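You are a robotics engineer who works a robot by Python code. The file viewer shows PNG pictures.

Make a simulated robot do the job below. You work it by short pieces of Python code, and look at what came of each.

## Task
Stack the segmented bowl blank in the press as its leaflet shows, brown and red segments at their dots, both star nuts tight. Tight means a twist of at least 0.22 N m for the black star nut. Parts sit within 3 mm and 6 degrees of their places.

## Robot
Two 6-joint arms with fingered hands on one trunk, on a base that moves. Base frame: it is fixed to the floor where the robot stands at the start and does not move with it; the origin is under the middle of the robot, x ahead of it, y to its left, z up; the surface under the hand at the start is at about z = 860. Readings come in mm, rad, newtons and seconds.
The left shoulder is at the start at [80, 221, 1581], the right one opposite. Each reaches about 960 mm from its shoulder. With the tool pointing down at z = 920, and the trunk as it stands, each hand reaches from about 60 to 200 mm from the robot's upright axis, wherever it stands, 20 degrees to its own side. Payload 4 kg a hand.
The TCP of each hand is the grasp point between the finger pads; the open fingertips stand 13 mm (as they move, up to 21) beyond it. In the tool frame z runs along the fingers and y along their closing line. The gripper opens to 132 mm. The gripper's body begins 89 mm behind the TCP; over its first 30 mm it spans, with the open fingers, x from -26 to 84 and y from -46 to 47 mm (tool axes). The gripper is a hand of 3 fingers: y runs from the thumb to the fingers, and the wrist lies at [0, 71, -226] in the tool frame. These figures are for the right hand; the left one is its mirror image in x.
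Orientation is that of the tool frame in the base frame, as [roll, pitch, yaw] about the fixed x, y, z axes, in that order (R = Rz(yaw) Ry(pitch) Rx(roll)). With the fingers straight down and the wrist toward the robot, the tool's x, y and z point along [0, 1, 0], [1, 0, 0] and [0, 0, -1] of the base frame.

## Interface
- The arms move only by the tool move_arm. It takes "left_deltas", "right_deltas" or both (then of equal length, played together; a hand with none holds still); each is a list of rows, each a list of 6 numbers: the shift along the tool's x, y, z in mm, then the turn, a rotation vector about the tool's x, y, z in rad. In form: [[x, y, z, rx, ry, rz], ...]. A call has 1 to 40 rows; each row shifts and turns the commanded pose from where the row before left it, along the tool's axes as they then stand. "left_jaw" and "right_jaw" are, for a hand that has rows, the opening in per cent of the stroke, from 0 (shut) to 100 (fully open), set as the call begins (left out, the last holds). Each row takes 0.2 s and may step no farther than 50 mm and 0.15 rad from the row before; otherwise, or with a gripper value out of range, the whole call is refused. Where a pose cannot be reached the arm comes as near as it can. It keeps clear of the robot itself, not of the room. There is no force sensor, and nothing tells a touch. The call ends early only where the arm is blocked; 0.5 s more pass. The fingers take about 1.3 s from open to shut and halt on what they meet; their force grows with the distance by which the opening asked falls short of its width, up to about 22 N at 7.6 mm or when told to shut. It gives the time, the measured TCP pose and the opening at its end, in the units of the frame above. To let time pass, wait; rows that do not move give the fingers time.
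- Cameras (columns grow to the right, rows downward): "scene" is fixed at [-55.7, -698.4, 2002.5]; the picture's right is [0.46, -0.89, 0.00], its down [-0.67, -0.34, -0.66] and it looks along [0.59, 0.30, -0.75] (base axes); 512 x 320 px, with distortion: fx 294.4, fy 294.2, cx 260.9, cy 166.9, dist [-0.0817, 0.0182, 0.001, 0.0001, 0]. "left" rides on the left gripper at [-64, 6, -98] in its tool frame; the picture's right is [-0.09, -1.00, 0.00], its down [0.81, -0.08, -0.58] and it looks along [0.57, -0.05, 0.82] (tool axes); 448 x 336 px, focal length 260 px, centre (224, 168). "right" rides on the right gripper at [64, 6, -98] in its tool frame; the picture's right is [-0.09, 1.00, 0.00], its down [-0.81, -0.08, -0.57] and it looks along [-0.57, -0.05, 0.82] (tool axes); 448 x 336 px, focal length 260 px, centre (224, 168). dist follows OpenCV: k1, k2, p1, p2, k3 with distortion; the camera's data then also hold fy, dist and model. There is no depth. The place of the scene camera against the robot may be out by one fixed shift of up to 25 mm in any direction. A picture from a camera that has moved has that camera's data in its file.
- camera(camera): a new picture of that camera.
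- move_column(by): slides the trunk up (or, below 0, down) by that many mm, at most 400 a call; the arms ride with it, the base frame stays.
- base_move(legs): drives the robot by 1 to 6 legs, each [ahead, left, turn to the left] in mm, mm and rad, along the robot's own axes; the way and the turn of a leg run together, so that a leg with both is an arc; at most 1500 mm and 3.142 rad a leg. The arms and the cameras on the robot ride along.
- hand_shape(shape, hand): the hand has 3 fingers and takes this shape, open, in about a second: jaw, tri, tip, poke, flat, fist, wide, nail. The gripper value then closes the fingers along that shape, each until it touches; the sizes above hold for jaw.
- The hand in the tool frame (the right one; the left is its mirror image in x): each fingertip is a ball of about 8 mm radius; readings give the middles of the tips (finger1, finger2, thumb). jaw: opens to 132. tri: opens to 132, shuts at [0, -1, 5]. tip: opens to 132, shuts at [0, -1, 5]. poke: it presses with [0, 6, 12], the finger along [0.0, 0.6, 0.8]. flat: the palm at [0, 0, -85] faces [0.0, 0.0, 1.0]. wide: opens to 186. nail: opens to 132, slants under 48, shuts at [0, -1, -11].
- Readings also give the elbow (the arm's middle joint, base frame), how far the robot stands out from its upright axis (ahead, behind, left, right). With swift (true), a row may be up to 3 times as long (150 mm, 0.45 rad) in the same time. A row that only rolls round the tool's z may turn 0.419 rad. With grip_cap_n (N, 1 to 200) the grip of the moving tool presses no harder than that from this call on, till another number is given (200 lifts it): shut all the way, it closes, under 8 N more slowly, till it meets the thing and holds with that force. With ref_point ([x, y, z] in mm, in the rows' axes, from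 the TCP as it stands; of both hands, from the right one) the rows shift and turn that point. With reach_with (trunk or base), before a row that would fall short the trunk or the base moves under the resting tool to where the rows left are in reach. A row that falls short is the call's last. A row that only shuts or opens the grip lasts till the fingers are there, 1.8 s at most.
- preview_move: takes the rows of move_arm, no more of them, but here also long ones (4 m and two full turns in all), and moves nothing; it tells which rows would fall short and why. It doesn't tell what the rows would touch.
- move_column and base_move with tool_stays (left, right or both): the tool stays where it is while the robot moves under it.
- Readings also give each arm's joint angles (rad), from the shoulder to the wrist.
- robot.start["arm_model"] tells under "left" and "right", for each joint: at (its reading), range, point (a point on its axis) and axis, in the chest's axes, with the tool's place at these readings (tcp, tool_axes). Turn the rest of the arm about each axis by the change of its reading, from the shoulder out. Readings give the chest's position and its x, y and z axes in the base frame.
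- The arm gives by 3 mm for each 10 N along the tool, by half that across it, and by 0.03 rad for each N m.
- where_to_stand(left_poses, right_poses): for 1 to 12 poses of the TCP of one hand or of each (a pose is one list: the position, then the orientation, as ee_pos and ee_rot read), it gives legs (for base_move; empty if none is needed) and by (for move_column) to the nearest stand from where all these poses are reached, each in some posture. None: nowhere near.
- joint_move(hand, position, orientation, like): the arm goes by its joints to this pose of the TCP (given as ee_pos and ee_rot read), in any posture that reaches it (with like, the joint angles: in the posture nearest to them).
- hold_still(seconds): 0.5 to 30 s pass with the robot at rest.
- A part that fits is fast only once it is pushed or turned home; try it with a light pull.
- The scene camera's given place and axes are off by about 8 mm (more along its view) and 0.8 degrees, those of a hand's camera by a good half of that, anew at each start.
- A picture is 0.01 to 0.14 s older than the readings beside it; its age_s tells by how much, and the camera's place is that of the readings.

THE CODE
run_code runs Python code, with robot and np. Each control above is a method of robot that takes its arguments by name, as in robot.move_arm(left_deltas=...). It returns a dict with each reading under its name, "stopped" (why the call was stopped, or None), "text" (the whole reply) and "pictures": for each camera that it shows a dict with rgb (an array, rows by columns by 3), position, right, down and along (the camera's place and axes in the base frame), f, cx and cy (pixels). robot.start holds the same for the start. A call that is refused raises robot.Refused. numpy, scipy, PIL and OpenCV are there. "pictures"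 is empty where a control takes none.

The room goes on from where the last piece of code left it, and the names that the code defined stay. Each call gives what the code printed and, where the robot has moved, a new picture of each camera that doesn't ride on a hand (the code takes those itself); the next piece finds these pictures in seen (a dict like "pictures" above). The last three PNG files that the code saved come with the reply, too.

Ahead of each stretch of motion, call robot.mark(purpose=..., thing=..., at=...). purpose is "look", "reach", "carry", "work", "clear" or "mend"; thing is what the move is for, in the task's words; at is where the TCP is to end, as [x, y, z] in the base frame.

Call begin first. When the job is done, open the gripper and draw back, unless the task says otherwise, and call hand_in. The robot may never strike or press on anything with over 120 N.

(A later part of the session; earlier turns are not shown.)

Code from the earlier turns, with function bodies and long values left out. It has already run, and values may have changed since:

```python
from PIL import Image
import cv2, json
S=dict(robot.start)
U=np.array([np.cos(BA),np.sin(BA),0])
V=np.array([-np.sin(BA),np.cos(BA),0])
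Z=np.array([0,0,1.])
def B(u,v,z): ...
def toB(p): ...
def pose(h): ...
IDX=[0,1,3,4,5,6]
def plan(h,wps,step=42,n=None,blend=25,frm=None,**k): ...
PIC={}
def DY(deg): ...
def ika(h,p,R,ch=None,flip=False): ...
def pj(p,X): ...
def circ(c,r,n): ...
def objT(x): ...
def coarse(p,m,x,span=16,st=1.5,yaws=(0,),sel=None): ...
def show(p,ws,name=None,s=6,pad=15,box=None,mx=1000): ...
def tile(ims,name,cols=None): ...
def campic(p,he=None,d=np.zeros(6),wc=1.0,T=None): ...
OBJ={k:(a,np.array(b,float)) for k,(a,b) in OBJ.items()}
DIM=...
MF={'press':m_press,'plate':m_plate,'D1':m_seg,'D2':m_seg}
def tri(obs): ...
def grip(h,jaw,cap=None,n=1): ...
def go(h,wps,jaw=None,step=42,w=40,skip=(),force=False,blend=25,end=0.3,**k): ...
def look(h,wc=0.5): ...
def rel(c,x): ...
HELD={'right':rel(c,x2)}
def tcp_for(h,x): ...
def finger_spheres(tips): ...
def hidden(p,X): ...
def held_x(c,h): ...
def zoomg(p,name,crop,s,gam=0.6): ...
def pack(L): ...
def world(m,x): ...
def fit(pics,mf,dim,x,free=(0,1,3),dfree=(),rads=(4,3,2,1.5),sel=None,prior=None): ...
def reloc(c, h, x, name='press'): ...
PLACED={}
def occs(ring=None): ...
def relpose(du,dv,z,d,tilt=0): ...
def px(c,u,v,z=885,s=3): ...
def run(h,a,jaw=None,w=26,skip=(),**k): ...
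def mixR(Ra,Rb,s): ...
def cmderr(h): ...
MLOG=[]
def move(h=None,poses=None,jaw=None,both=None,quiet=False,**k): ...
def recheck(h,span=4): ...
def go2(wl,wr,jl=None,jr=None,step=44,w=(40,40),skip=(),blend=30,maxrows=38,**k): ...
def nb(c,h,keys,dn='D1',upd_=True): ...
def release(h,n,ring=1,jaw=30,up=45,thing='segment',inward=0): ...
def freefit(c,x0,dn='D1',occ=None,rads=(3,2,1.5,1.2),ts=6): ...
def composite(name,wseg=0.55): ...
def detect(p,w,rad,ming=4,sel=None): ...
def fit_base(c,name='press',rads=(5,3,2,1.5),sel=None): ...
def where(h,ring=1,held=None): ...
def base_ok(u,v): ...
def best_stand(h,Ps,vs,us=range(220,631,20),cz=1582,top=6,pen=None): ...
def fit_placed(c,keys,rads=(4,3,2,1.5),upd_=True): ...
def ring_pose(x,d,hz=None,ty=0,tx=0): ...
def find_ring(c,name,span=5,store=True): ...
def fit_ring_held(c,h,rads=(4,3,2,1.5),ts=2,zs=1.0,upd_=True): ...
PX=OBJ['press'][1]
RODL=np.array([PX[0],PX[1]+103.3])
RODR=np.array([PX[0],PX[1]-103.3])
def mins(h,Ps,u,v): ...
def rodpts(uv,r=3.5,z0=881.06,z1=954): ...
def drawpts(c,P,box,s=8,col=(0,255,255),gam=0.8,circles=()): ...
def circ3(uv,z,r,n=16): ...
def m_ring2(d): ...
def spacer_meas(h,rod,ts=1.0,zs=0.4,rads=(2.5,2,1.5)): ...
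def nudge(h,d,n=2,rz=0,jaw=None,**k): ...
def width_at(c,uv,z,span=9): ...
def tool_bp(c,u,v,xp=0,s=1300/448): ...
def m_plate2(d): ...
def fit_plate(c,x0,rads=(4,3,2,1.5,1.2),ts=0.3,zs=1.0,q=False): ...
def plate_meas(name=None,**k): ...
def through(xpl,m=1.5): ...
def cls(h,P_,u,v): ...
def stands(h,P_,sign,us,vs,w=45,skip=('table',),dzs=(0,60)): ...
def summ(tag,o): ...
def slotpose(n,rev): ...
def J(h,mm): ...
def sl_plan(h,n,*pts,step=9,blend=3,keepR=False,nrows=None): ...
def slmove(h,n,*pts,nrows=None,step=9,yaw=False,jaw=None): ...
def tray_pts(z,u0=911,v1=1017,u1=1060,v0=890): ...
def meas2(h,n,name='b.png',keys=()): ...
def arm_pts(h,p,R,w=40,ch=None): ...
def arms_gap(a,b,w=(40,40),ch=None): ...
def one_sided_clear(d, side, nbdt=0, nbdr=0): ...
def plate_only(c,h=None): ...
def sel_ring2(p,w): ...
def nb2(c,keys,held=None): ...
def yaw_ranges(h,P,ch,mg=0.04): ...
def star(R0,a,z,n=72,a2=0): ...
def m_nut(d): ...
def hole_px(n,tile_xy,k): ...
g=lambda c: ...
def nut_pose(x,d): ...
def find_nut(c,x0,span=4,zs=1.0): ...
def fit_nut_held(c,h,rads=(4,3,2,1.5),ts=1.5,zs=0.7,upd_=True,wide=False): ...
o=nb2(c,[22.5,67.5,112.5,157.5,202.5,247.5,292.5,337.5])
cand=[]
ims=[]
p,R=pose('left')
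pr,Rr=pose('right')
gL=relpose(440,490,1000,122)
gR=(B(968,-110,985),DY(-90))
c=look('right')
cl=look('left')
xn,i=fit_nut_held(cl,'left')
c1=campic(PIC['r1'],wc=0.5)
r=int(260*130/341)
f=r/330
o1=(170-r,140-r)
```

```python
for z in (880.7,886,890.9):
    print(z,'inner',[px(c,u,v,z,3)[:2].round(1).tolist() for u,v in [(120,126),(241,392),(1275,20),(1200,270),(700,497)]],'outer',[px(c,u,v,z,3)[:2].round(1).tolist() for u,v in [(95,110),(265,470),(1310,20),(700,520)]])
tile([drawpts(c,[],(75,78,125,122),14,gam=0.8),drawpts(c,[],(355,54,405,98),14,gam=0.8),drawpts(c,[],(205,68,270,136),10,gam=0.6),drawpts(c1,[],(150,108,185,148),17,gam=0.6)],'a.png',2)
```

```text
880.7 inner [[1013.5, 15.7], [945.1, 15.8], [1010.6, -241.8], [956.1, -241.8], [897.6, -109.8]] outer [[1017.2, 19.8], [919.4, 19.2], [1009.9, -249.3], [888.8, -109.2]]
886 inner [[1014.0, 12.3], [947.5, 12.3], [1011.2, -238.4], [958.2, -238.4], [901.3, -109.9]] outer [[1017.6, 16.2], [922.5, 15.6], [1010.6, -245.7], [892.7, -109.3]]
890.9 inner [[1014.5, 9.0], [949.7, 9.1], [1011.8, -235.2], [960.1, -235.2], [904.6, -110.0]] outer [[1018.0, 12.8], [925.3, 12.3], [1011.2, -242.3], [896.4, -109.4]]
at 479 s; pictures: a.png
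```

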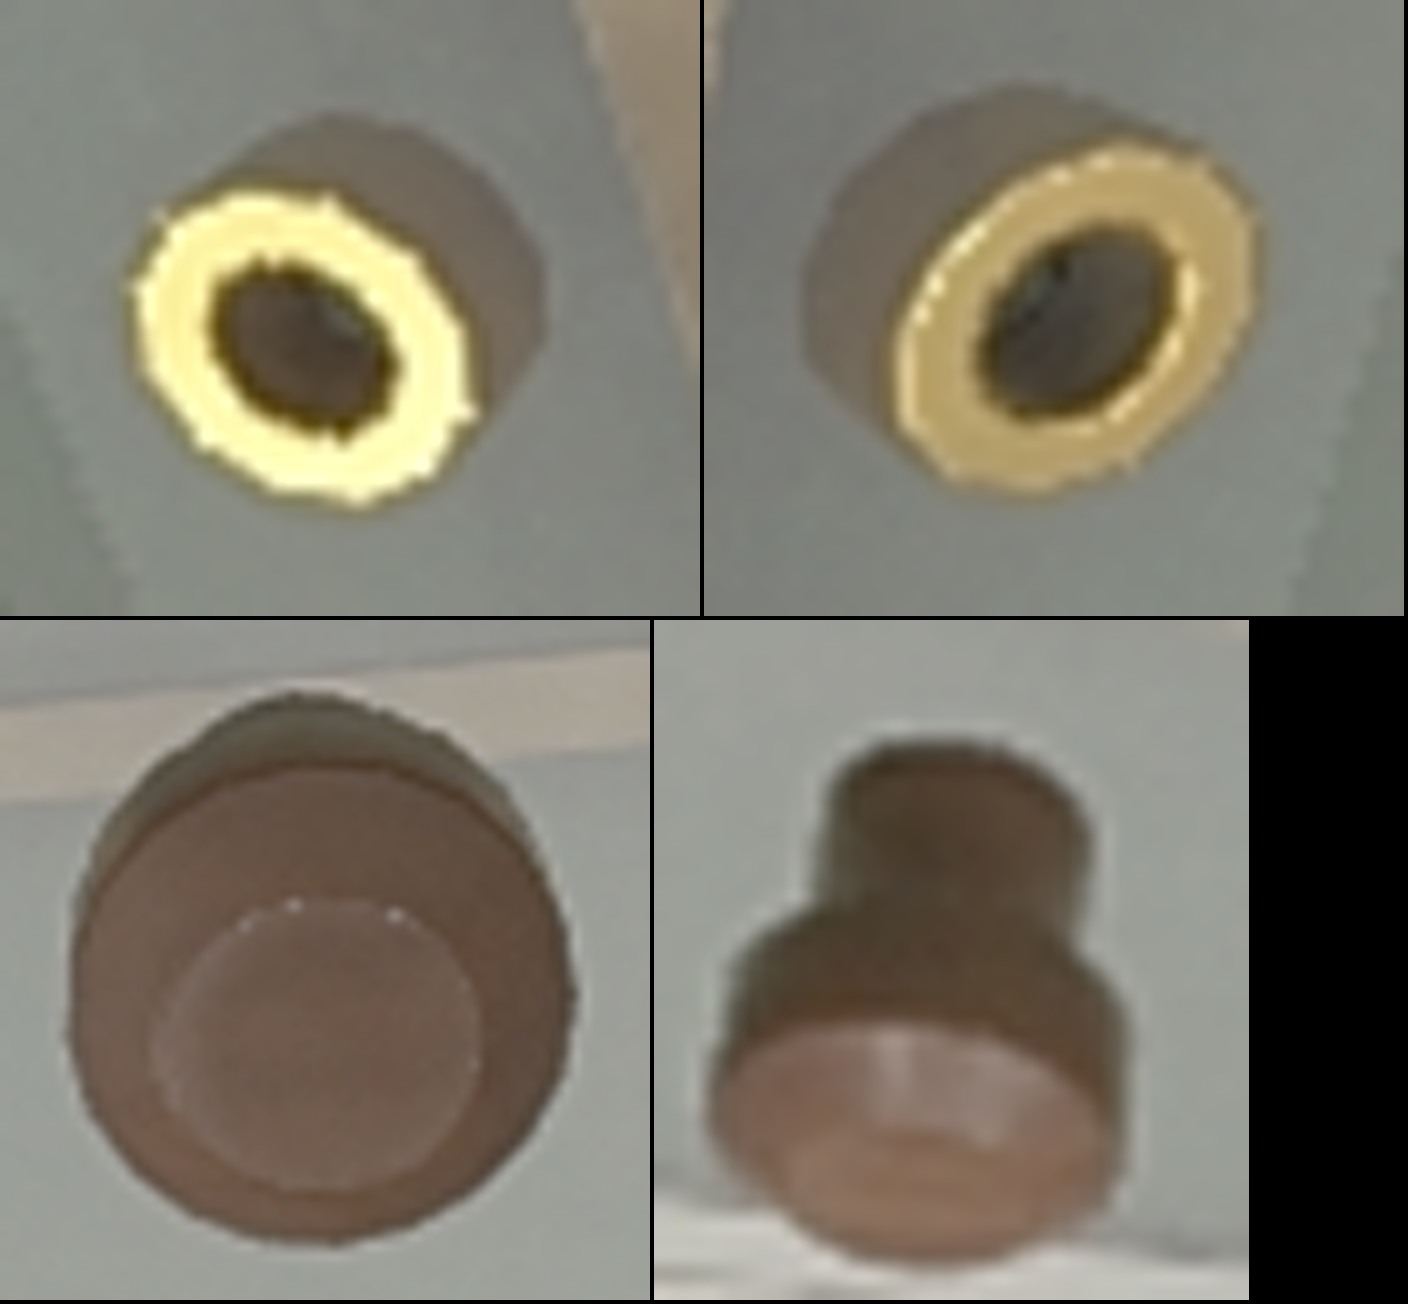

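```python
def cyl_rim(c0,r,n):
    X,T=circ(c0,r,n); N=(X-np.array(c0,float))/r; return ((X,T),N,N)
def m_lid(d):   # origin: middle of the top face
    rb,rh,th,rk,z1,z0,r2,z2,rs=d; L=[]
    for s in (1,-1): L+=[(circ([0,s*103.3,0.1],rb,24),Z,Z,1.0),(circ([0,s*103.3,0.1],rh,14),Z,Z,0.8),cyl_rim([0,s*103.3,-th],rb,24)+(0.6,)]
    L+=[(circ([0,0,z1],rk,40),Z,Z,1.0)]
    return pack(L)
def m_lid_full(d):
    rb,rh,th,rk,z1,z0,r2,z2,rs=d; m=m_lid(d); e=pack([cyl_rim([0,0,z0],rk,30),(circ([0,0,z2],r2,20),Z,Z,0.6),cyl_rim([0,0,0],rs,20)])
    return tuple(np.concatenate([a,b]) for a,b in zip(m,e))
d0=np.array([8.6,4.6,10,15.7,31,21,9.5,35,10.5]); x0=np.array([971.2,-115.97,890.7,0.0])
xx,dd,ii=fit([c],m_lid_full,d0,x0,(0,1,2,3),(0,1,2,3,4,6,7),rads=(5,4,3,2,1.5)); print(xx,dd,ii['n'],ii['inl'],ii['med'],ii['sd'])
x1=coarse(c1,m_lid_full(dd),xx,4,0.7); x1,d1,i1=fit([c1],m_lid_full,dd,x1,(0,1),(4,5,7,8),rads=(3,2,1.5)); print(x1,d1,i1['n'],i1['inl'],i1['med'],i1['sd'])
tile([show(c,ii['w'],box=(60,40,420,150),mx=1400),show(c1,i1['w'],s=9,mx=1400)],'a.png',1)
```

```text
[ 970.93 -116.04  891.11   -0.02] [ 8.4   4.8  11.97 15.74 32.86 21.    9.6  37.61 10.5 ] 171 153 0.17 [0.09 0.06 0.16 0.05 0.07 0.12 0.54 0.1  0.4  0.2  0.71]
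[ 969.89 -115.46  891.11   -0.02] [ 8.4   4.8  11.97 15.74 32.84 21.36  9.6  37.6   9.7 ] 161 141 0.22 [0.3  0.16 0.31 0.55 0.61 0.4 ]
at 479 s; pictures: a.png
```

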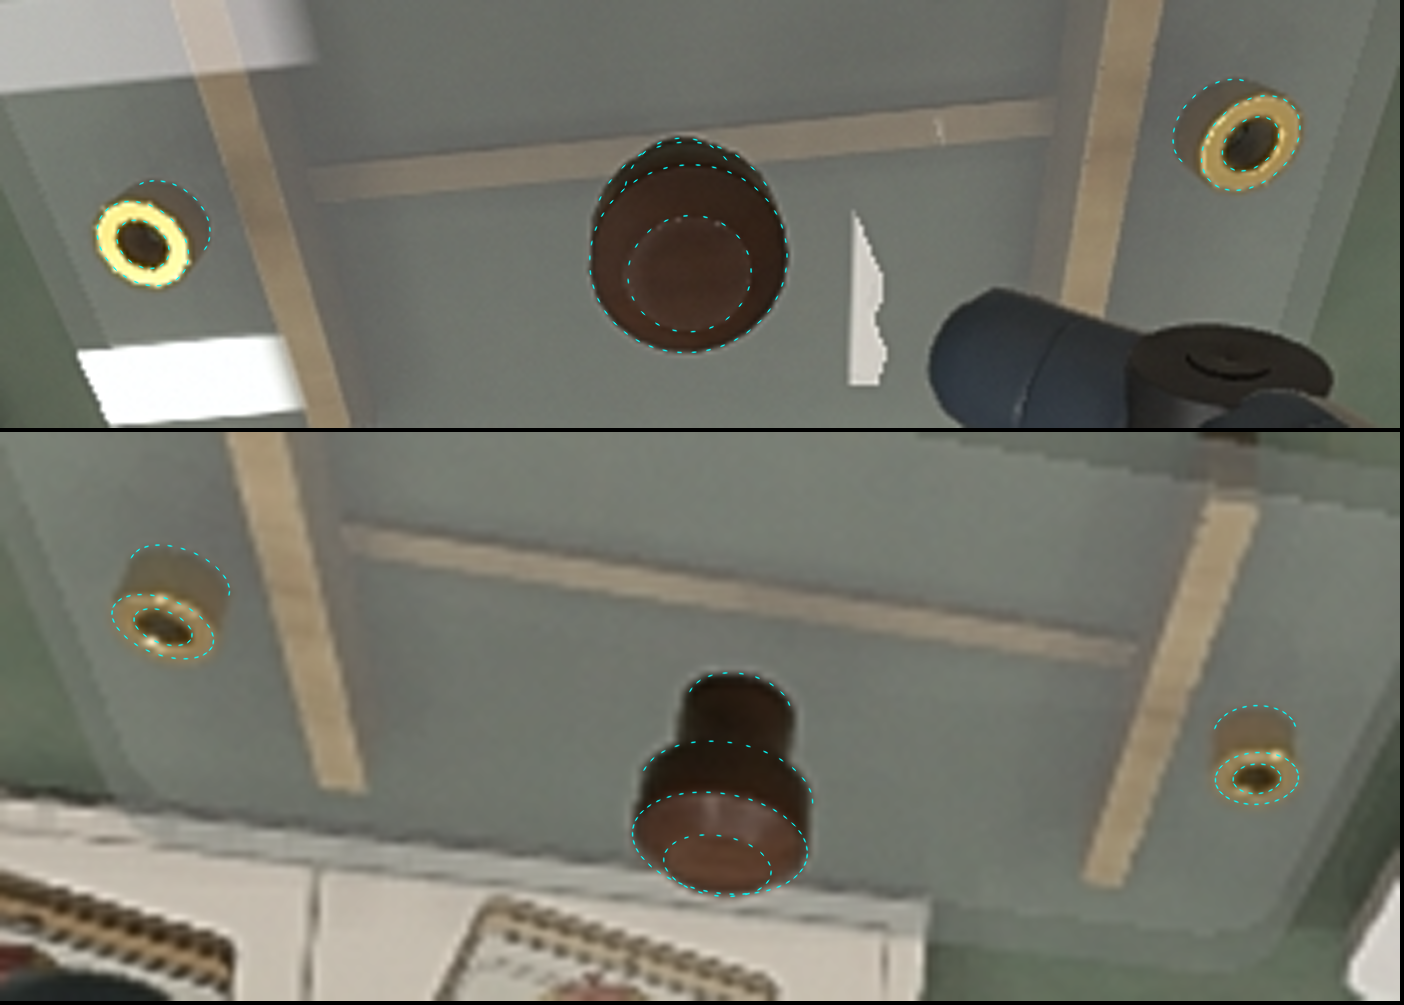

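```python
DIM['lid']=np.array([8.4,4.8,11.5,15.75,32.85,21.3,9.6,37.6,9.8]); MF['lid']=m_lid_full; OBJ['lid']=('lid',xx.copy())
def fit_lid(c,x0,ts=0.2,zs=1.0,rads=(4,3,2,1.5),wide=False):
    x0=np.r_[x0,0,0][:6]; x=coarse(c,m_lid_full(DIM['lid']),x0,5,0.7) if wide else x0
    x,_,i=fit([c],m_lid_full,DIM['lid'],x,range(6),rads=rads,prior=lambda x:np.r_[(x[4:6]-x0[4:6])/ts,(x[2]-x0[2])/zs])
    print('lid',x,'in tool',rel(c,x)[0],i['n'],i['inl'],i['med'],'sd',i['sd']); return x,i
R=pose('right')[1]; g=(B(xx[0],xx[1],xx[2]+26+4.5)-R@np.array([0,1.5,0]),R)
go('right',[(g[0]+25*Z,R),g],step=16,w=56,skip=('knob',),blend=10)
c=look('right'); x,i=fit_lid(c,xx); show(c,i['w'],'a.png',box=(0,0,448,336),mx=1200)
```

```text
right rows 6 dq 0.09 margin 0.07 clear 47 ('table', 0, 5) q [-0.38, 0.61, 0.62, 0.75, -1.06, 1.63]
right t 480.8 atB [ 970.53 -112.4   922.2 ] err [-0.39  2.14  0.59] 0.006 w 55.7
lid [ 970.8  -115.7   892.     -0.06    0.11   -0.04] in tool [ 0.22  3.33 30.02] 136 94 0.27 sd [0.11 0.06 0.12 0.06 0.06 0.16]
at 481 s; pictures: scene, a.png
```

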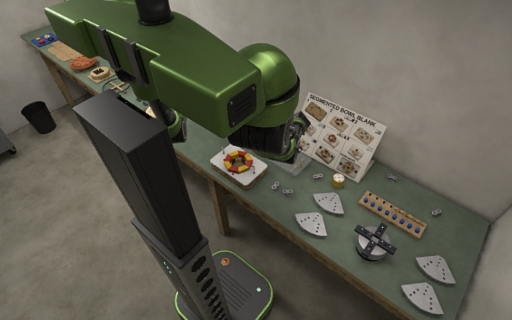

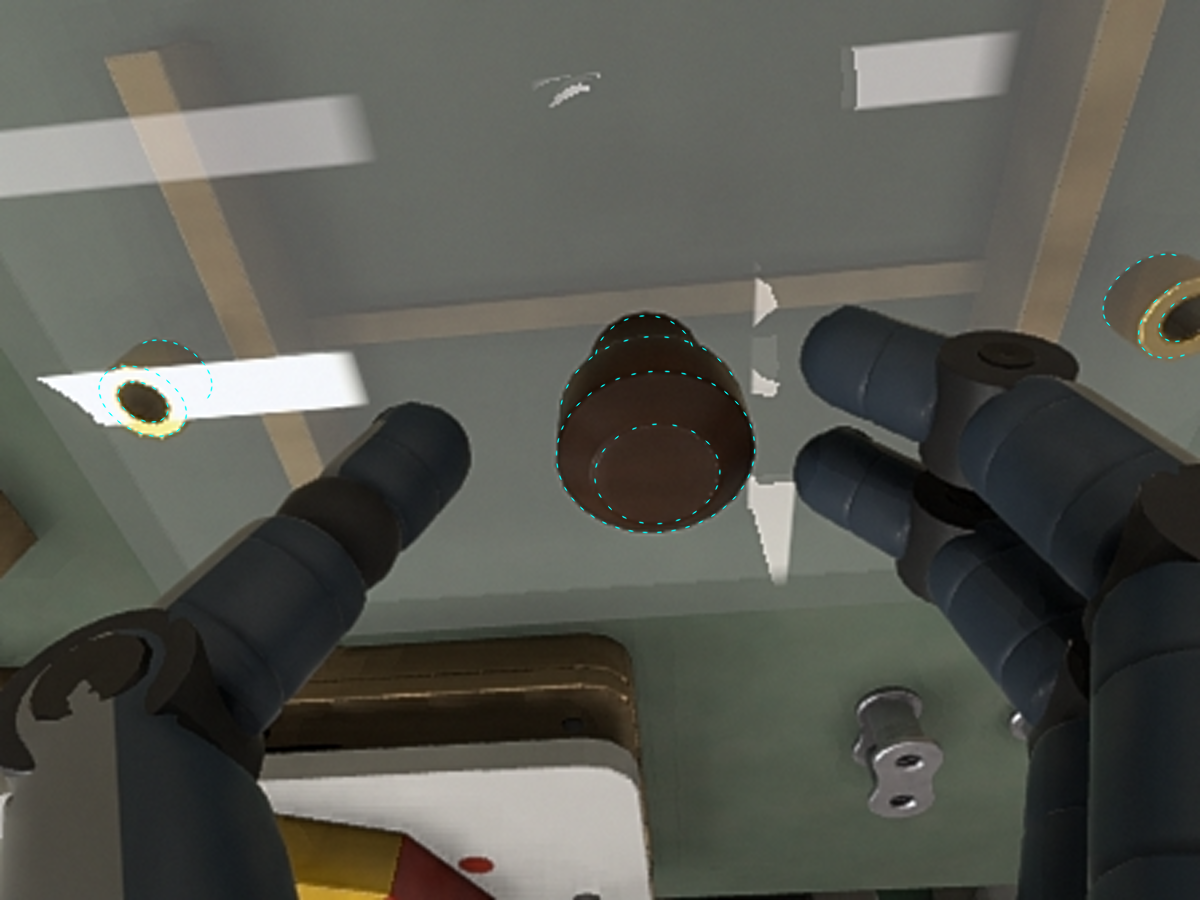

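```python
HELD['right']=rel(c,x); grip('right',0,cap=200)
robot.mark(purpose='carry',thing='lid',at=B(PX[0],PX[1],967).tolist())
p,R=pose('right'); move('right',[(p+z*Z,R) for z in (2,6,11,16)]); print(S['right_fingertips'])
c=look('right'); x0=held_x(c,'right'); x,i=fit_lid(c,x0,ts=3,zs=3,wide=True); print('slip',x-x0); HELD['right']=rel(c,x); show(c,i['w'],'a.png',box=(0,0,448,336),mx=1200)
```

```text
grip right t 483.2 w 26.6 [[12.2, 20.6, 5.4], [-12.3, 21.5, 4.7], [-0.9, -19.7, 3.1]] [ 969.93 -112.43  920.5 ]
right t 484.6 atB [ 970.73 -110.52  938.9 ] err [0.8  1.92 2.4 ] 0.003 w 26.6
[[12.2, 20.6, 5.4], [-12.3, 21.5, 4.7], [-0.9, -19.7, 3.1]]
lid [ 970.82 -113.63  908.64   -0.22    1.38   -0.59] in tool [ 0.34  2.63 29.6 ] 130 91 0.27 sd [0.11 0.07 0.12 0.06 0.07 0.19]
slip [ 0.12  0.7   0.42 -0.13  1.24 -0.63]
at 485 s; pictures: scene, a.png
```

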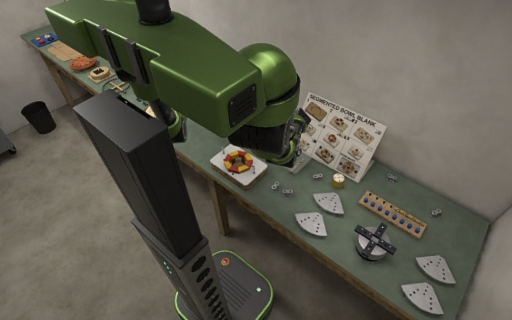

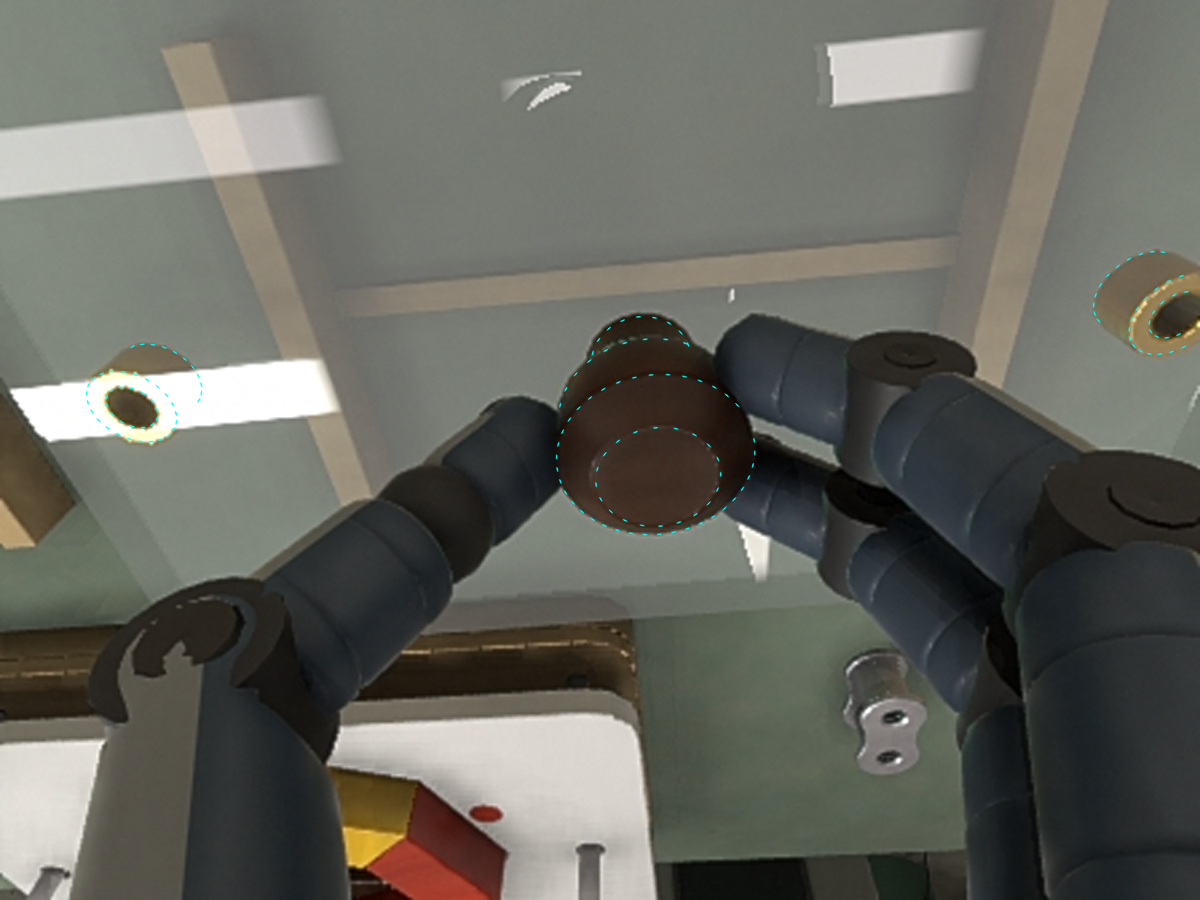

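```python
p,R=pose('right'); hv=tcp_for('right',np.r_[PX[:2],974.5,PX[3]]); top=(hv[0]+13*Z,hv[1])
a=plan('right',[(np.r_[p[:2],top[0][2]+1],mixR(R,hv[1],0.8)),top,hv],step=24,blend=20,end=0.15); print(arms_gap([pose('left')]*len(a),a))
run('right',a,w=28,skip=('knob','table'))
def lid_meas(name='a.png',ts=1.5,zs=1.0,wide=False):
    h='right'; c=look(h); x0=held_x(c,h); x,i=fit_lid(dict(c,occ=[]),x0,ts=ts,zs=zs,wide=wide); HELD[h]=rel(c,x); print('  slip',x-x0)
    t,Ro=objT(x); sp=np.array([t+Ro@np.array(q) for q in [(0,0,4),(0,0,14),(0,0,27),(0,103.3,-5),(0,-103.3,-5)]]); sr=np.array([12,12,18.5,11.5,11.5])
    def sel(p,w):
        o=p['position']; d=w[0]-o; d/=np.linalg.norm(d,axis=1)[:,None]; v=sp-o; tt=d@v.T; return ~((((v*v).sum(1)[None]-tt*tt)<sr**2)).any(1)
    c['occ']=occs(); xp,ip=fit_base(c,'plate2',sel=sel); c=reloc(c,h,xp,'plate2'); x=held_x(c,h); t,Ro=objT(x)
    hl,hr=toB(t+Ro@[0,103.3,-11.5]),toB(t+Ro@[0,-103.3,-11.5])
    print('>> centre',x[:2]-PX[:2],'z %.1f yaw %.2f'%(x[2],x[3]-PX[3]),'tilt',x[4:],'left hole',hl-np.r_[RODL,0],'right hole',hr-np.r_[RODR,0])
    if name:
        m,_,_=composite('plate2'); w=world(m,OBJ['plate2'][1]); k=sel(c,w); w=tuple(a[k] for a in w)
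        im=np.maximum(show(c,w,box=(0,0,448,336),mx=1200),show(dict(c,occ=[]),world(m_lid_full(DIM['lid']),x),box=(0,0,448,336),mx=1200))
        for q in pj(c,np.vstack([circ3(RODL,954.7,3),circ3(RODR,954.7,3),circ3(RODL,906.2,3.8),circ3(RODR,906.2,3.8)]))*1200/448: cv2.circle(im,tuple(((q-.5)*16).astype(int).tolist()),14,(255,0,255),-1,cv2.LINE_AA,4)
        Image.fromarray(im).save(name)
    return c,x
c,x=lid_meas(wide=True)
```

```text
[315. 315. 315. 312. 296. 278. 260. 243. 227. 213. 200. 189. 175. 158. 157. 157.]
right rows 16 dq 0.10 margin 0.24 clear 74 ('rodR', 11, 11) q [-0.83, 0.25, 1.44, 0.48, -1.2, 2.35]
right t 488.5 atB [ 770.31   20.1  1001.8 ] err [-0.28 -2.89 -2.24] 0.003 w 26.5
lid [770.84  17.68 972.25  -0.19   0.09   0.07] in tool [ 0.74  2.56 29.51] 142 94 0.34 sd [0.13 0.07 0.12 0.07 0.07 0.25]
  slip [ 0.4   0.07  0.09 -0.28  0.09  0.03]
plate2 off [-0.55 -0.22 -0.4   0.04  0.   -0.  ] 190 148 0.2 own 68 sd [0.09 0.08 0.1 ]
>> centre [ 0.76 -1.81] z 972.6 yaw -0.22 tilt [0.09 0.07] left hole [  1.17  -1.79 961.31] right hole [  0.32  -1.79 960.98]
at 488 s; pictures: scene, a.png
```

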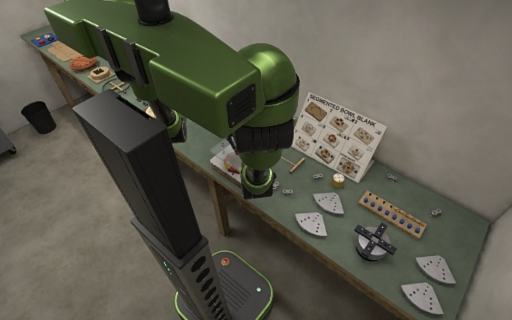

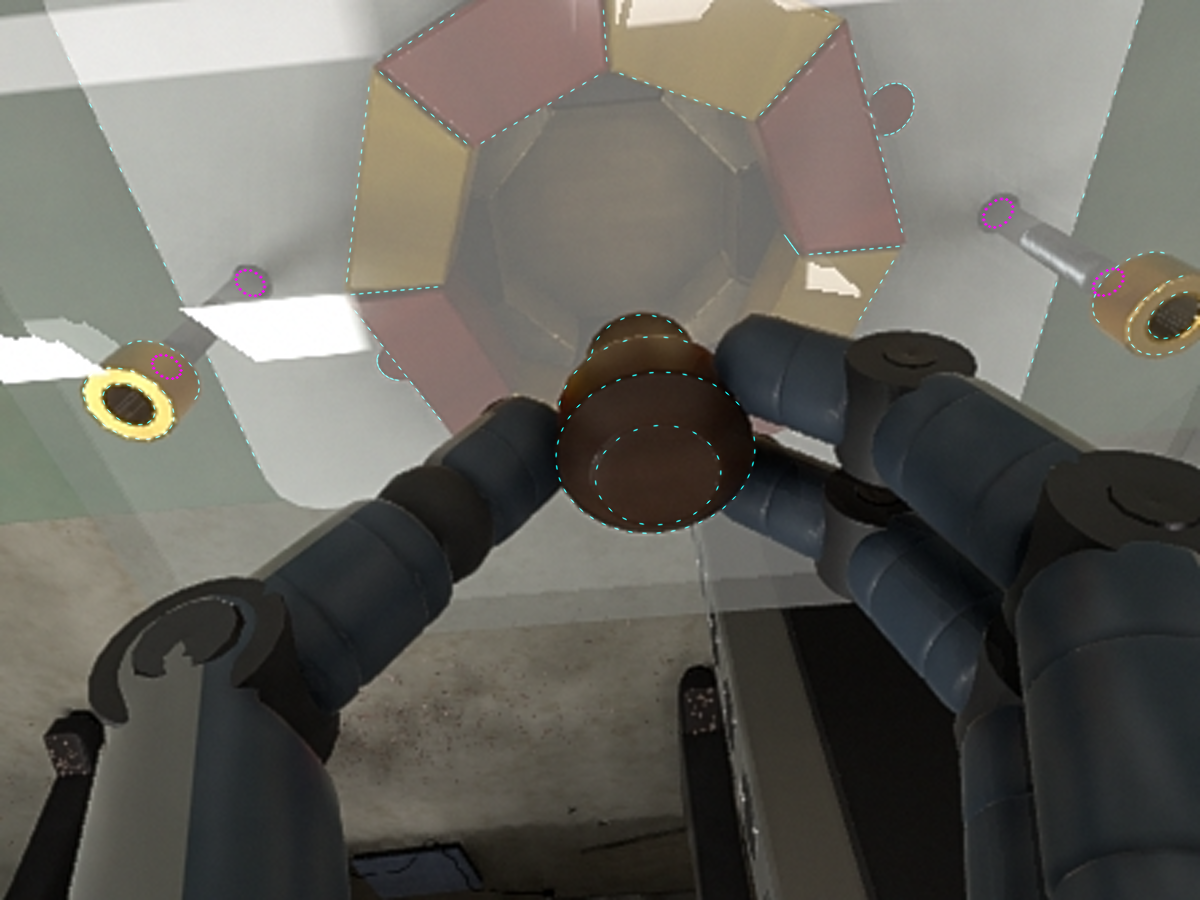

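```python
def m_tip(d): return pack([(circ([0,0,0],d[0],20),Z,Z)])
for rod,nm in ((RODR,'R'),(RODL,'L')):
    vs=[]
    for n in list(PIC)[-26:]:
        p=PIC[n]
        if 'occ' not in p or 'hand' not in p: continue
        cc=campic(p,wc=0.5); X=B(*rod,954.7); q=pj(cc,X[None])[0]; dd=(X-cc['position'])@cc['along']
        if not(dd>0 and 8<q[0]<440 and 8<q[1]<328) or n==c['name']: continue
        f=finger_spheres(cc['tips']); F=f[:,:3]@cc['T'][1].T+cc['T'][0]-cc['position']; dr_=(X-cc['position']); dr_/=np.linalg.norm(dr_)
        if (np.linalg.norm(F-(F@dr_)[:,None]*dr_,axis=1)<f[:,3]+5).any(): continue
        cc,off,i=plate_only(cc); cc['nomask']=True; vs.append(cc)
        xx,dd_,ii=fit([cc],m_tip,[3.0],np.r_[rod,954.7,0],(0,1),(0,),rads=(5,3,2,1.5)); print(nm,n,round(dd),xx[:2]-rod,dd_,ii['n'],ii['inl'],toB(cc['position']).round())
    if len(vs)>1:
        xx,dd_,ii=fit(vs,m_tip,[3.0],np.r_[rod,954.7,0],(0,1,2),(0,),rads=(5,3,2,1.5)); print('  joint',xx[:2]-rod,xx[2],dd_,ii['n'],ii['inl'],ii['sd'])
```

```text
R r117 90 [0.09 0.44] [2.96] 20 20 [ 809.  -61. 1048.]
R r118 88 [0.08 0.44] [2.96] 20 19 [ 807.  -63. 1046.]
R r119 72 [0.15 0.43] [2.95] 17 17 [ 807.  -63. 1027.]
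R r120 72 [0.21 0.41] [2.99] 18 16 [ 810.  -58. 1026.]
R r121 72 [0.15 0.39] [2.97] 18 17 [ 810.  -57. 1026.]
R r122 62 [0.14 0.36] [2.96] 19 19 [ 809.  -56. 1016.]
R r123 63 [0.17 0.4 ] [2.97] 20 20 [ 809.  -56. 1016.]
  joint [0.14 0.4 ] 954.6915762925224 [2.97] 133 129 [0.11 0.08 0.2  0.02]
at 488 s; pictures: none, as the robot has not moved
```

```python
RODR=RODR+[0.14,0.4]; RODL=RODL+[0.14,0.2]; PC=(RODL+RODR)/2
nudge('right',[-0.6,1.8,-4.3],n=3,rz=0.2); c,x=lid_meas(None,ts=0.7,zs=0.5)
```

```text
right t 490.3 atB [767.71  23.52 998.3 ] err [-2.66  0.6   0.5 ] 0.002 w 26.6
lid [767.86  20.99 968.36  -0.39  -0.01   0.16] in tool [ 0.6   2.54 29.61] 140 93 0.31 sd [0.14 0.07 0.13 0.08 0.07 0.23]
  slip [-0.14  0.02 -0.1  -0.2  -0.15  0.12]
plate2 off [-0.25  0.23  0.44  0.02 -0.01 -0.  ] 191 145 0.2 own 68 sd [0.09 0.08 0.1 ]
>> centre [-2.53  1.04] z 967.9 yaw -0.39 tilt [-0.    0.16] left hole [ -1.97   0.84 956.42] right hole [ -3.43   0.64 956.42]
at 490 s; pictures: scene
```

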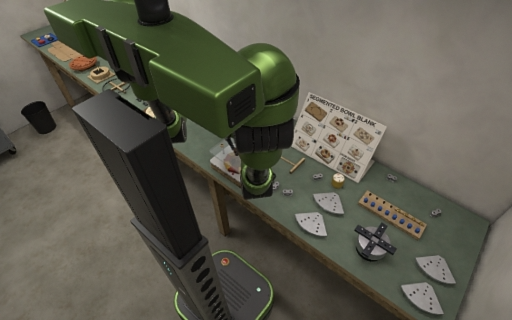

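```python
def m_bush(d):
    rb,rh,th=d; return pack([(circ([0,0,0.1],rb,32),Z,Z,1.0),(circ([0,0,0.1],rh,18),Z,Z,0.8),cyl_rim([0,0,-th],rb,32)+(0.7,)])
def bushes(c,x,name=None):
    t,Ro=objT(x); out=[]; ims=[]
    for s,rod in ((1,RODL),(-1,RODR)):
        b=toB(t+Ro@[0,s*103.3,0]); cc=dict(c,occ=[],nomask=True)
        xx,dd,ii=fit([cc],m_bush,DIM['lid'][:3],np.r_[b,0],(0,1),(0,1,2),rads=(3,2,1.5))
        ws=np.array([width_at(c,rod,z) for z in np.arange(930,950,2.0)]); ok=abs((ws[:,1]-ws[:,0])-7.8)<0.7
        print('bush',s,'from rod',xx[:2]-rod,'z %.1f'%xx[2],'vs rigid',xx[:2]-b[:2],dd,ii['n'],ii['inl'],'| rod across view',np.round(ws[ok].mean(1),2)); out.append(xx[:2]-rod)
        q=pj(c,B(*rod,960)[None])[0]; box=(int(max(0,q[0]-32)),int(q[1]-28),int(min(448,q[0]+32)),int(q[1]+28))
        ims.append(np.maximum(show(cc,ii['w'],box=box,s=12,mx=2000),drawpts(c,circ3(rod,954.7,3),box,12,col=(255,0,255),gam=1)))
    if name: tile(ims,name)
    return out
o=bushes(c,x,'a.png')
```

```text
bush 1 from rod [-2.13  0.82] z 967.9 vs rigid [-0.19 -0.02] [ 8.24  4.91 12.12] 61 56 | rod across view [0.03 0.03 0.   0.05 0.03 0.05 0.08 0.1  0.1 ]
bush -1 from rod [-3.88  0.46] z 967.9 vs rigid [-0.48 -0.19] [ 8.91  4.82 11.1 ] 46 40 | rod across view [1.28 0.  ]
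at 490 s; pictures: a.png
```

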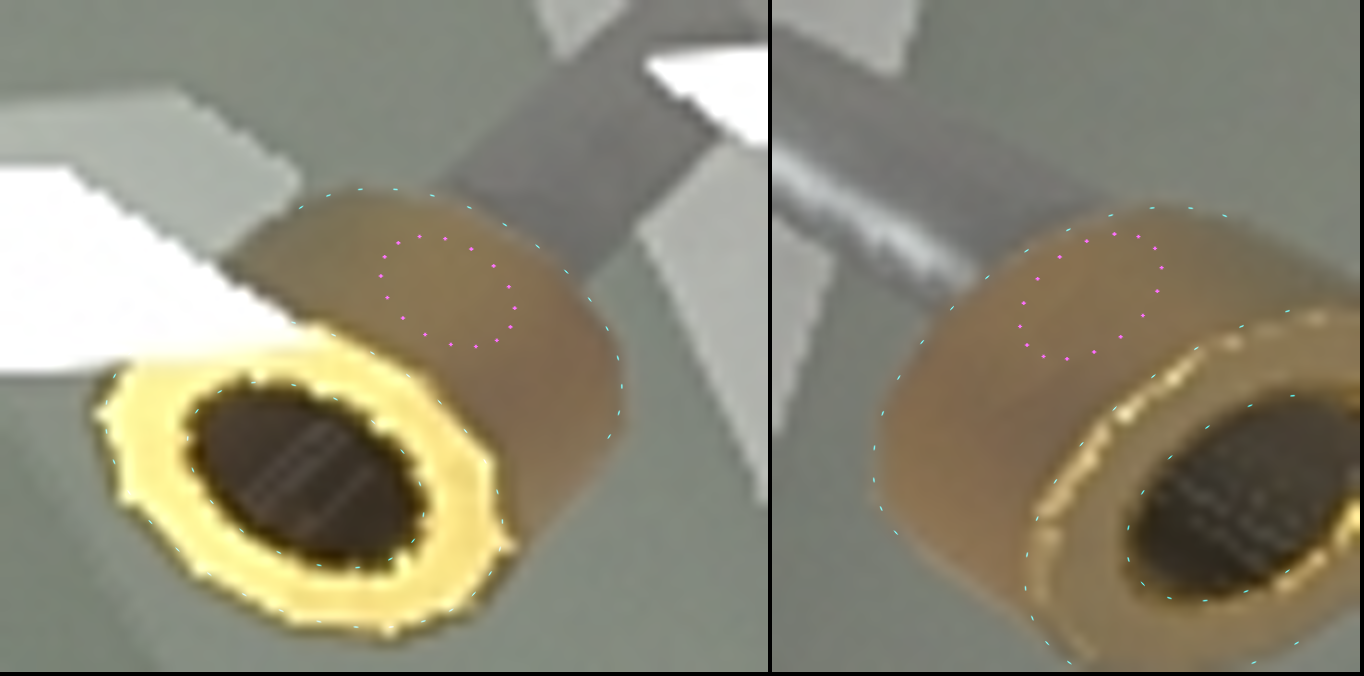

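```python
np.set_printoptions(precision=1,suppress=True,linewidth=200)
for e in [e for e in MLOG if e['h']=='right'][-22:]:
    qa=ika('right',*e['p0'],e['ch0'])[0]; qb=ika('right',*e['ps'][-1],e['ch0'])[0]; dc=(qb-qa)[IDX]*1e3; dm=(e['q1']-e['q0'])[IDX]*1e3
    ql=ika('right',*(e['ps'][-2] if len(e['ps'])>1 else e['p0']),e['ch0'])[0]
    print('t %.0f'%e['t'],'cmd',dc,'meas-cmd',dm-dc,'dchest',e['ch1'][0]-e['ch0'][0])
np.set_printoptions(precision=2,suppress=True,linewidth=200)
```

```text
t 422 cmd [-1743.2   101.6  -291.5  -256.5   794.9   775.5] meas-cmd [-13.8   4.4  -5.5  -3.5  10.1  16.5] dchest [-0.5  2.8  0.2]
t 423 cmd [-7.1 -1.1 -2.2 -2.7  6.1  5.4] meas-cmd [ 0.1 -1.9  6.2 -0.3 -3.1  1.6] dchest [0.1 0.1 0. ]
t 424 cmd [  -0.9   19.9 -100.9   21.4   72.   -42.8] meas-cmd [-5.1 -0.9 -4.1 -2.4  5.   4.8] dchest [ 0.  -0.1  0. ]
t 425 cmd [ 3.1  6.  -5.9  1.5 -1.6 -3.2] meas-cmd [ 0.9  1.   0.9 -1.5 -0.4  1.2] dchest [0.1 0.1 0. ]
t 428 cmd [  -0.1  -11.4  172.7  -39.4 -143.3   83.7] meas-cmd [-4.9  0.4  1.3 -0.6  0.3  3.3] dchest [-0.2 -0.1  0. ]
t 434 cmd [1560.4  -22.4  136.1  257.4 -555.7 -614.1] meas-cmd [ 11.6 -10.6  11.9  11.6  -1.3 -15.9] dchest [ 1.4 -4.5 -1. ]
t 446 cmd [-246.2  137.6 -505.6  -41.7   56.8 -509.2] meas-cmd [-2.8  2.4 -5.4 -2.3  8.2  3.2] dchest [1.2 2.7 0.8]
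t 448 cmd [  2.7  10.7 -58.2  -2.   35.7 -31.4] meas-cmd [ 2.3 -1.7  7.2 -2.  -5.7  3.4] dchest [0. 0. 0.]
t 451 cmd [  15.  -192.8  566.3   38.9  -61.4  511.3] meas-cmd [ 1.   0.8 -7.3  0.1  3.4 -5.3] dchest [-0.5  0.1  0. ]
t 468 cmd [-887.   158.6 -312.7 -443.5  725.5  989.7] meas-cmd [-12.    6.4  -5.3 -10.5  -2.5  14.3] dchest [2.9 1.  0.2]
t 469 cmd [ 0.  -5.6 -2.2  1.5  7.6 -2.5] meas-cmd [-2.  -4.4  6.2 -1.5 -2.6  2.5] dchest [ 0.  -0.2  0. ]
t 470 cmd [  0.5   6.4 -63.1  11.9  54.7 -19.3] meas-cmd [-0.5  0.6  2.1 -1.9 -0.7  1.3] dchest [0.1 0.1 0. ]
t 472 cmd [ -5.6  17.3 -22.4  -3.1   6.4   5.2] meas-cmd [ 0.6 -0.3  1.4  0.1 -2.4  0.8] dchest [-0.1  0.   0. ]
t 472 cmd [-1.9  1.9 -4.3 -0.9  2.8  1.6] meas-cmd [ 1.9  0.1  0.3  2.9 -1.8 -1.6] dchest [0. 0. 0.]
t 473 cmd [ -1.3   4.9 -33.    5.5  27.5  -8.3] meas-cmd [-1.7  0.1 -3.  -2.5  4.5  1.3] dchest [0.1 0.1 0. ]
t 474 cmd [ 1.6 -3.1  4.2  1.  -1.5 -1.7] meas-cmd [-0.6  2.1 -1.2  1.   1.5 -0.3] dchest [-0.1  0.   0. ]
t 477 cmd [  -0.1  -15.3  199.2  -34.7 -177.9   58.1] meas-cmd [-0.9 -0.7 -0.2 -0.3 -2.1 -0.1] dchest [ 0.  -0.1  0. ]
t 479 cmd [ 450.7  464.2 -658.3  442.2 -228.3 -937.7] meas-cmd [  9.3 -12.2  28.3  -1.2 -12.7   5.7] dchest [ 1.7  0.2 -0.2]
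t 481 cmd [   4.2  103.9 -371.8   76.9  200.3 -194.3] meas-cmd [ -2.2 -16.9  31.8  -4.9  -3.3  12.3] dchest [0.  0.1 0. ]
t 485 cmd [  0.  -37.9 117.5 -28.4 -58.9  60.7] meas-cmd [-2.   4.9 -4.5  4.4 -0.1 -1.7] dchest [ 0.1  0.  -1.5]
t 488 cmd [-444.9 -320.2  694.8 -248.9  -74.5  642.5] meas-cmd [  1.9  11.2 -30.8   9.9   9.5 -17.5] dchest [-1.1  0.7  1.4]
t 490 cmd [ -3.1   3.2 -16.8   2.7  12.   -7.2] meas-cmd [-5.9 -3.2  2.8 -4.7  6.   9.2] dchest [0.  0.1 0. ]
at 490 s; pictures: none, as the robot has not moved
```

```python
print('cmd-meas',toB(cmderr('right'))-toB(np.zeros(3)))
nudge('right',[2.3,-0.4,0],n=2,rz=0.35); c,x=lid_meas(None,ts=0.7,zs=0.5); o=bushes(c,x)
```

```text
cmd-meas [ 1.37 -0.43  1.39]
right t 491.0 atB [768.67  23.32 998.5 ] err [-1.43 -0.19  1.02] 0.003 w 26.6
lid [769.78  19.92 968.29   0.11  -0.01   0.52] in tool [ 0.36  2.56 29.72] 140 106 0.33 sd [0.13 0.07 0.12 0.08 0.07 0.22]
  slip [-0.24 -0.03 -0.1  -0.03  0.    0.26]
plate2 off [ 0.01 -0.63 -0.08  0.05  0.01  0.  ] 189 149 0.18 own 68 sd [0.09 0.08 0.1 ]
>> centre [-0.87  0.85] z 968.4 yaw 0.07 tilt [-0.02  0.52] left hole [ -1.22   0.64 956.84] right hole [ -1.     0.44 956.91]
bush 1 from rod [-1.19  0.71] z 968.3 vs rigid [-0.07  0.06] [ 8.29  4.87 12.  ] 62 56 | rod across view [0.13 0.15 0.18 0.15 0.18 0.15 0.15 0.13]
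bush -1 from rod [-1.17  0.16] z 968.4 vs rigid [-0.28 -0.28] [ 8.89  4.81 11.03] 46 39 | rod across view [-0.02  0.  ]
at 491 s; pictures: scene
```

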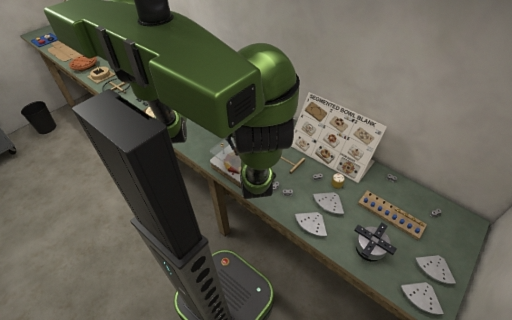

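```python
nudge('right',[1.0,-0.35,-1.4],n=2); c,x=lid_meas(None,ts=0.4,zs=0.3); o=bushes(c,x)
if max(np.linalg.norm(v) for v in o)<1.05:
    p,R=pose('right'); m_=-np.mean(o,0)*0.5; d=m_[0]*U+m_[1]*V; move('right',[(p+d-z*Z,R) for z in (1.2,3,5.5,8)]); c,x=lid_meas('a.png',ts=2,zs=1)
```

```text
right t 491.7 atB [772.22  22.57 996.9 ] err [ 1.49 -0.83  0.26] 0.001 w 26.6
lid [771.87  20.01 967.12   0.    -0.01   0.55] in tool [ 0.38  2.54 29.73] 142 102 0.34 sd [0.13 0.07 0.12 0.08 0.07 0.21]
  slip [ 0.02  0.02 -0.01 -0.04  0.01 -0.01]
plate2 off [ 0.04  0.26 -0.42  0.01  0.01  0.  ] 186 145 0.22 own 65 sd [0.09 0.08 0.1 ]
>> centre [1.19 0.05] z 967.5 yaw -0.00 tilt [-0.02  0.55] left hole [  0.97  -0.15 956.  ] right hole [  0.92  -0.35 956.07]
bush 1 from rod [ 0.97 -0.11] z 967.5 vs rigid [-0.11  0.04] [ 8.24  4.89 12.13] 62 50 | rod across view [ 0.03  0.    0.03 -0.05 -0.1   0.    0.25]
bush -1 from rod [ 0.78 -0.69] z 967.6 vs rigid [-0.25 -0.34] [ 8.9   4.82 10.89] 46 41 | rod across view [-0.15  1.85]
right t 492.9 atB [772.92  23.55 990.4 ] err [1.57 0.4  1.19] 0.001 w 26.6
lid [772.16  20.36 960.19  -0.11  -0.38   2.99] in tool [-0.1   2.49 29.38] 140 104 0.29 sd [0.12 0.07 0.12 0.07 0.07 0.23]
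  slip [-0.47  0.06  0.36 -0.15 -0.33  2.43]
plate2 off [ 0.32  0.59 -0.47  0.01  0.03 -0.01] 181 136 0.22 own 66 sd [0.09 0.08 0.09]
>> centre [1.21 0.09] z 960.7 yaw -0.11 tilt [-0.41  2.99] left hole [  0.66  -0.2  948.44] right hole [  0.28  -0.39 949.92]
at 493 s; pictures: scene, a.png
```

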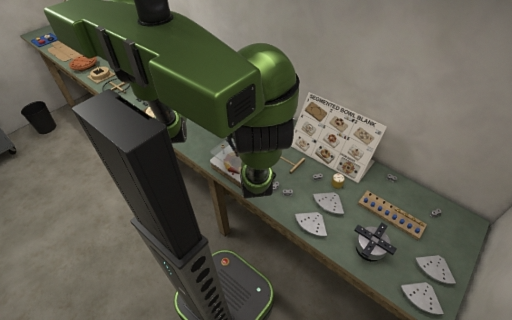

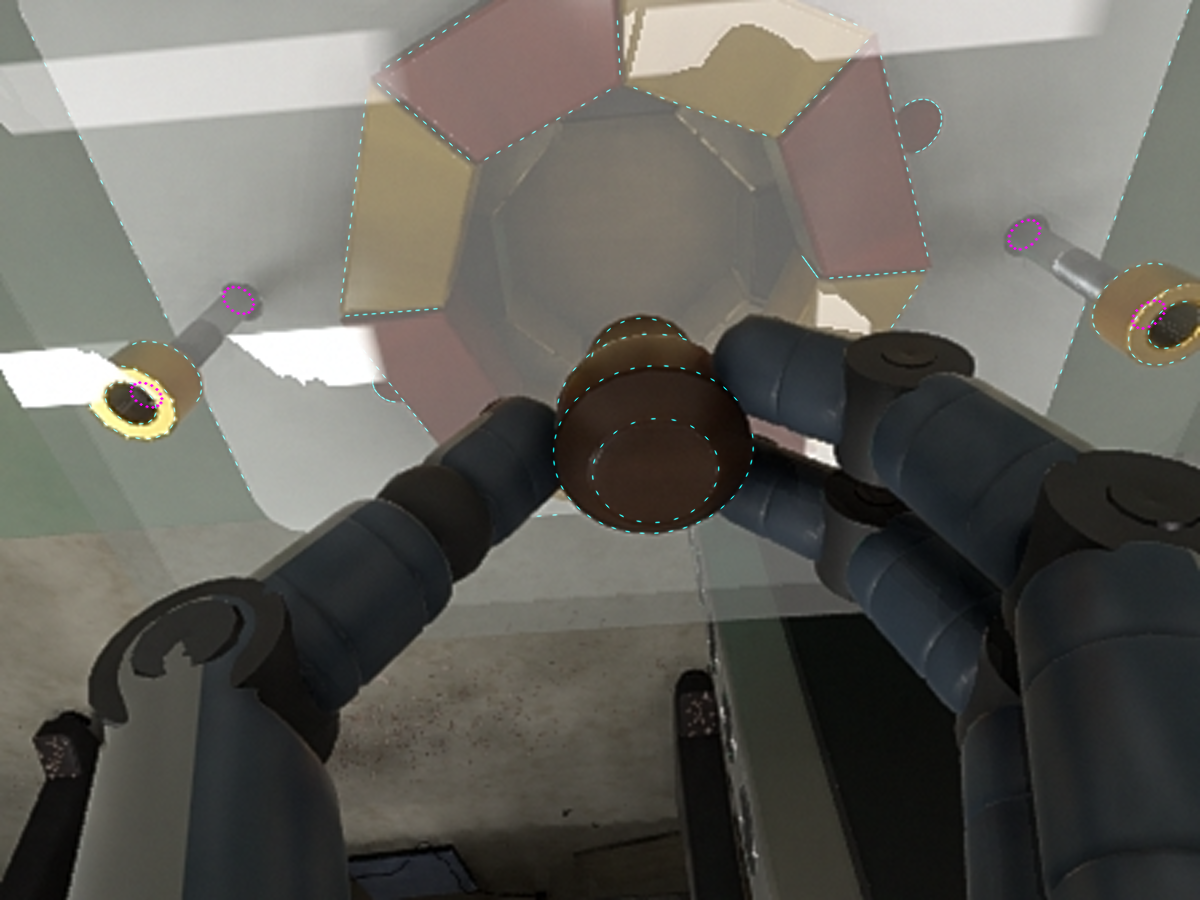

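```python
p,R=pose('right'); d=-2.0*U+0.1*V; move('right',[(p+d*s-z*Z,R) for s,z in ((.6,1),(1,3.5),(1,7),(1,10))]); c,x=lid_meas('a.png',ts=2,zs=1)
```

```text
right t 494.0 atB [770.62  22.83 980.1 ] err [ 0.34 -0.22  0.13] 0.003 w 26.6
lid [770.07  19.43 949.68  -0.24  -0.29   2.25] in tool [ 0.04  2.47 29.69] 120 79 0.3 sd [0.11 0.07 0.12 0.07 0.07 0.2 ]
  slip [ 0.13  0.01 -0.32 -0.12  0.09 -0.67]
plate2 off [-0.41 -0.73 -0.12  0.03 -0.01 -0.  ] 179 138 0.2 own 60 sd [0.09 0.08 0.09]
>> centre [-0.15  0.44] z 949.8 yaw -0.26 tilt [-0.28  2.26] left hole [ -0.26   0.19 937.81] right hole [ -1.21  -0.01 938.81]
at 494 s; pictures: scene, a.png
```

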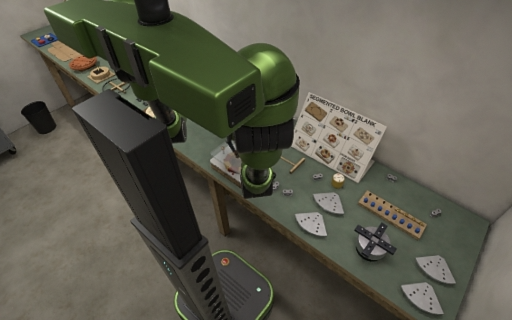

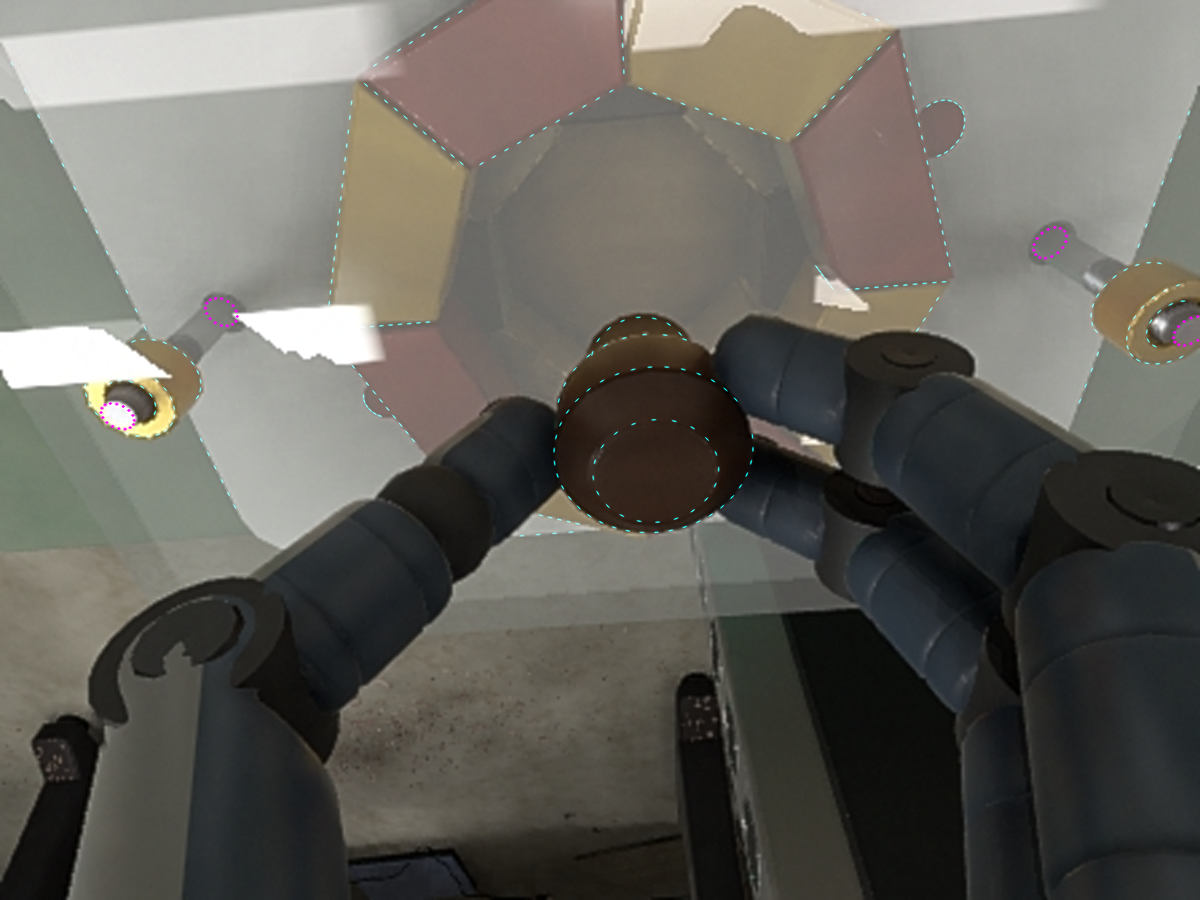

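```python
import inspect
c,x=lid_meas('a.png')
p,R=pose('right'); print(toB(p), [toB(R[:,k])-toB(np.zeros(3)) for k in range(3)], x, HELD['right'])
print(S['right_fingertips'], S['right_gripper_width'])
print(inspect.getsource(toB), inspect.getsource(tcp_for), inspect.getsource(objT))
```

```text
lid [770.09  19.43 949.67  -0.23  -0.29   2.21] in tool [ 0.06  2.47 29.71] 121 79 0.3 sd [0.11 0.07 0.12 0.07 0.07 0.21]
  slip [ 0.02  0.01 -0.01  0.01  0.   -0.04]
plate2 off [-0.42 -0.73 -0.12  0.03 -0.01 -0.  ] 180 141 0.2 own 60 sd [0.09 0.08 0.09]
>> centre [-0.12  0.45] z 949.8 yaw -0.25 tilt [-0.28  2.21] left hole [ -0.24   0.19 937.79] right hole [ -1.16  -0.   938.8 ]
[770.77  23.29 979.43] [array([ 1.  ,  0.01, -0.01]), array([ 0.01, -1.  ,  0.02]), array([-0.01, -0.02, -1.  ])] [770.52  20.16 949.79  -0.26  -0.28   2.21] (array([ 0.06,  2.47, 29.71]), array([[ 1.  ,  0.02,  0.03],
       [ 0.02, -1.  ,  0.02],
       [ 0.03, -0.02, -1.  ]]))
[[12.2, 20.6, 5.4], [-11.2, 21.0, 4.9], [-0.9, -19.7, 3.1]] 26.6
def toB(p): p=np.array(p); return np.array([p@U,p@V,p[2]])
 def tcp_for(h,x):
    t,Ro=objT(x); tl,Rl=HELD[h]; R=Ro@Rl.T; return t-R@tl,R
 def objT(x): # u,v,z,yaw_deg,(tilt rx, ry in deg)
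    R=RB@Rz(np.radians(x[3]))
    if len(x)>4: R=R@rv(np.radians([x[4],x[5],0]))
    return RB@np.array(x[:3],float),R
at 494 s; pictures: a.png
```

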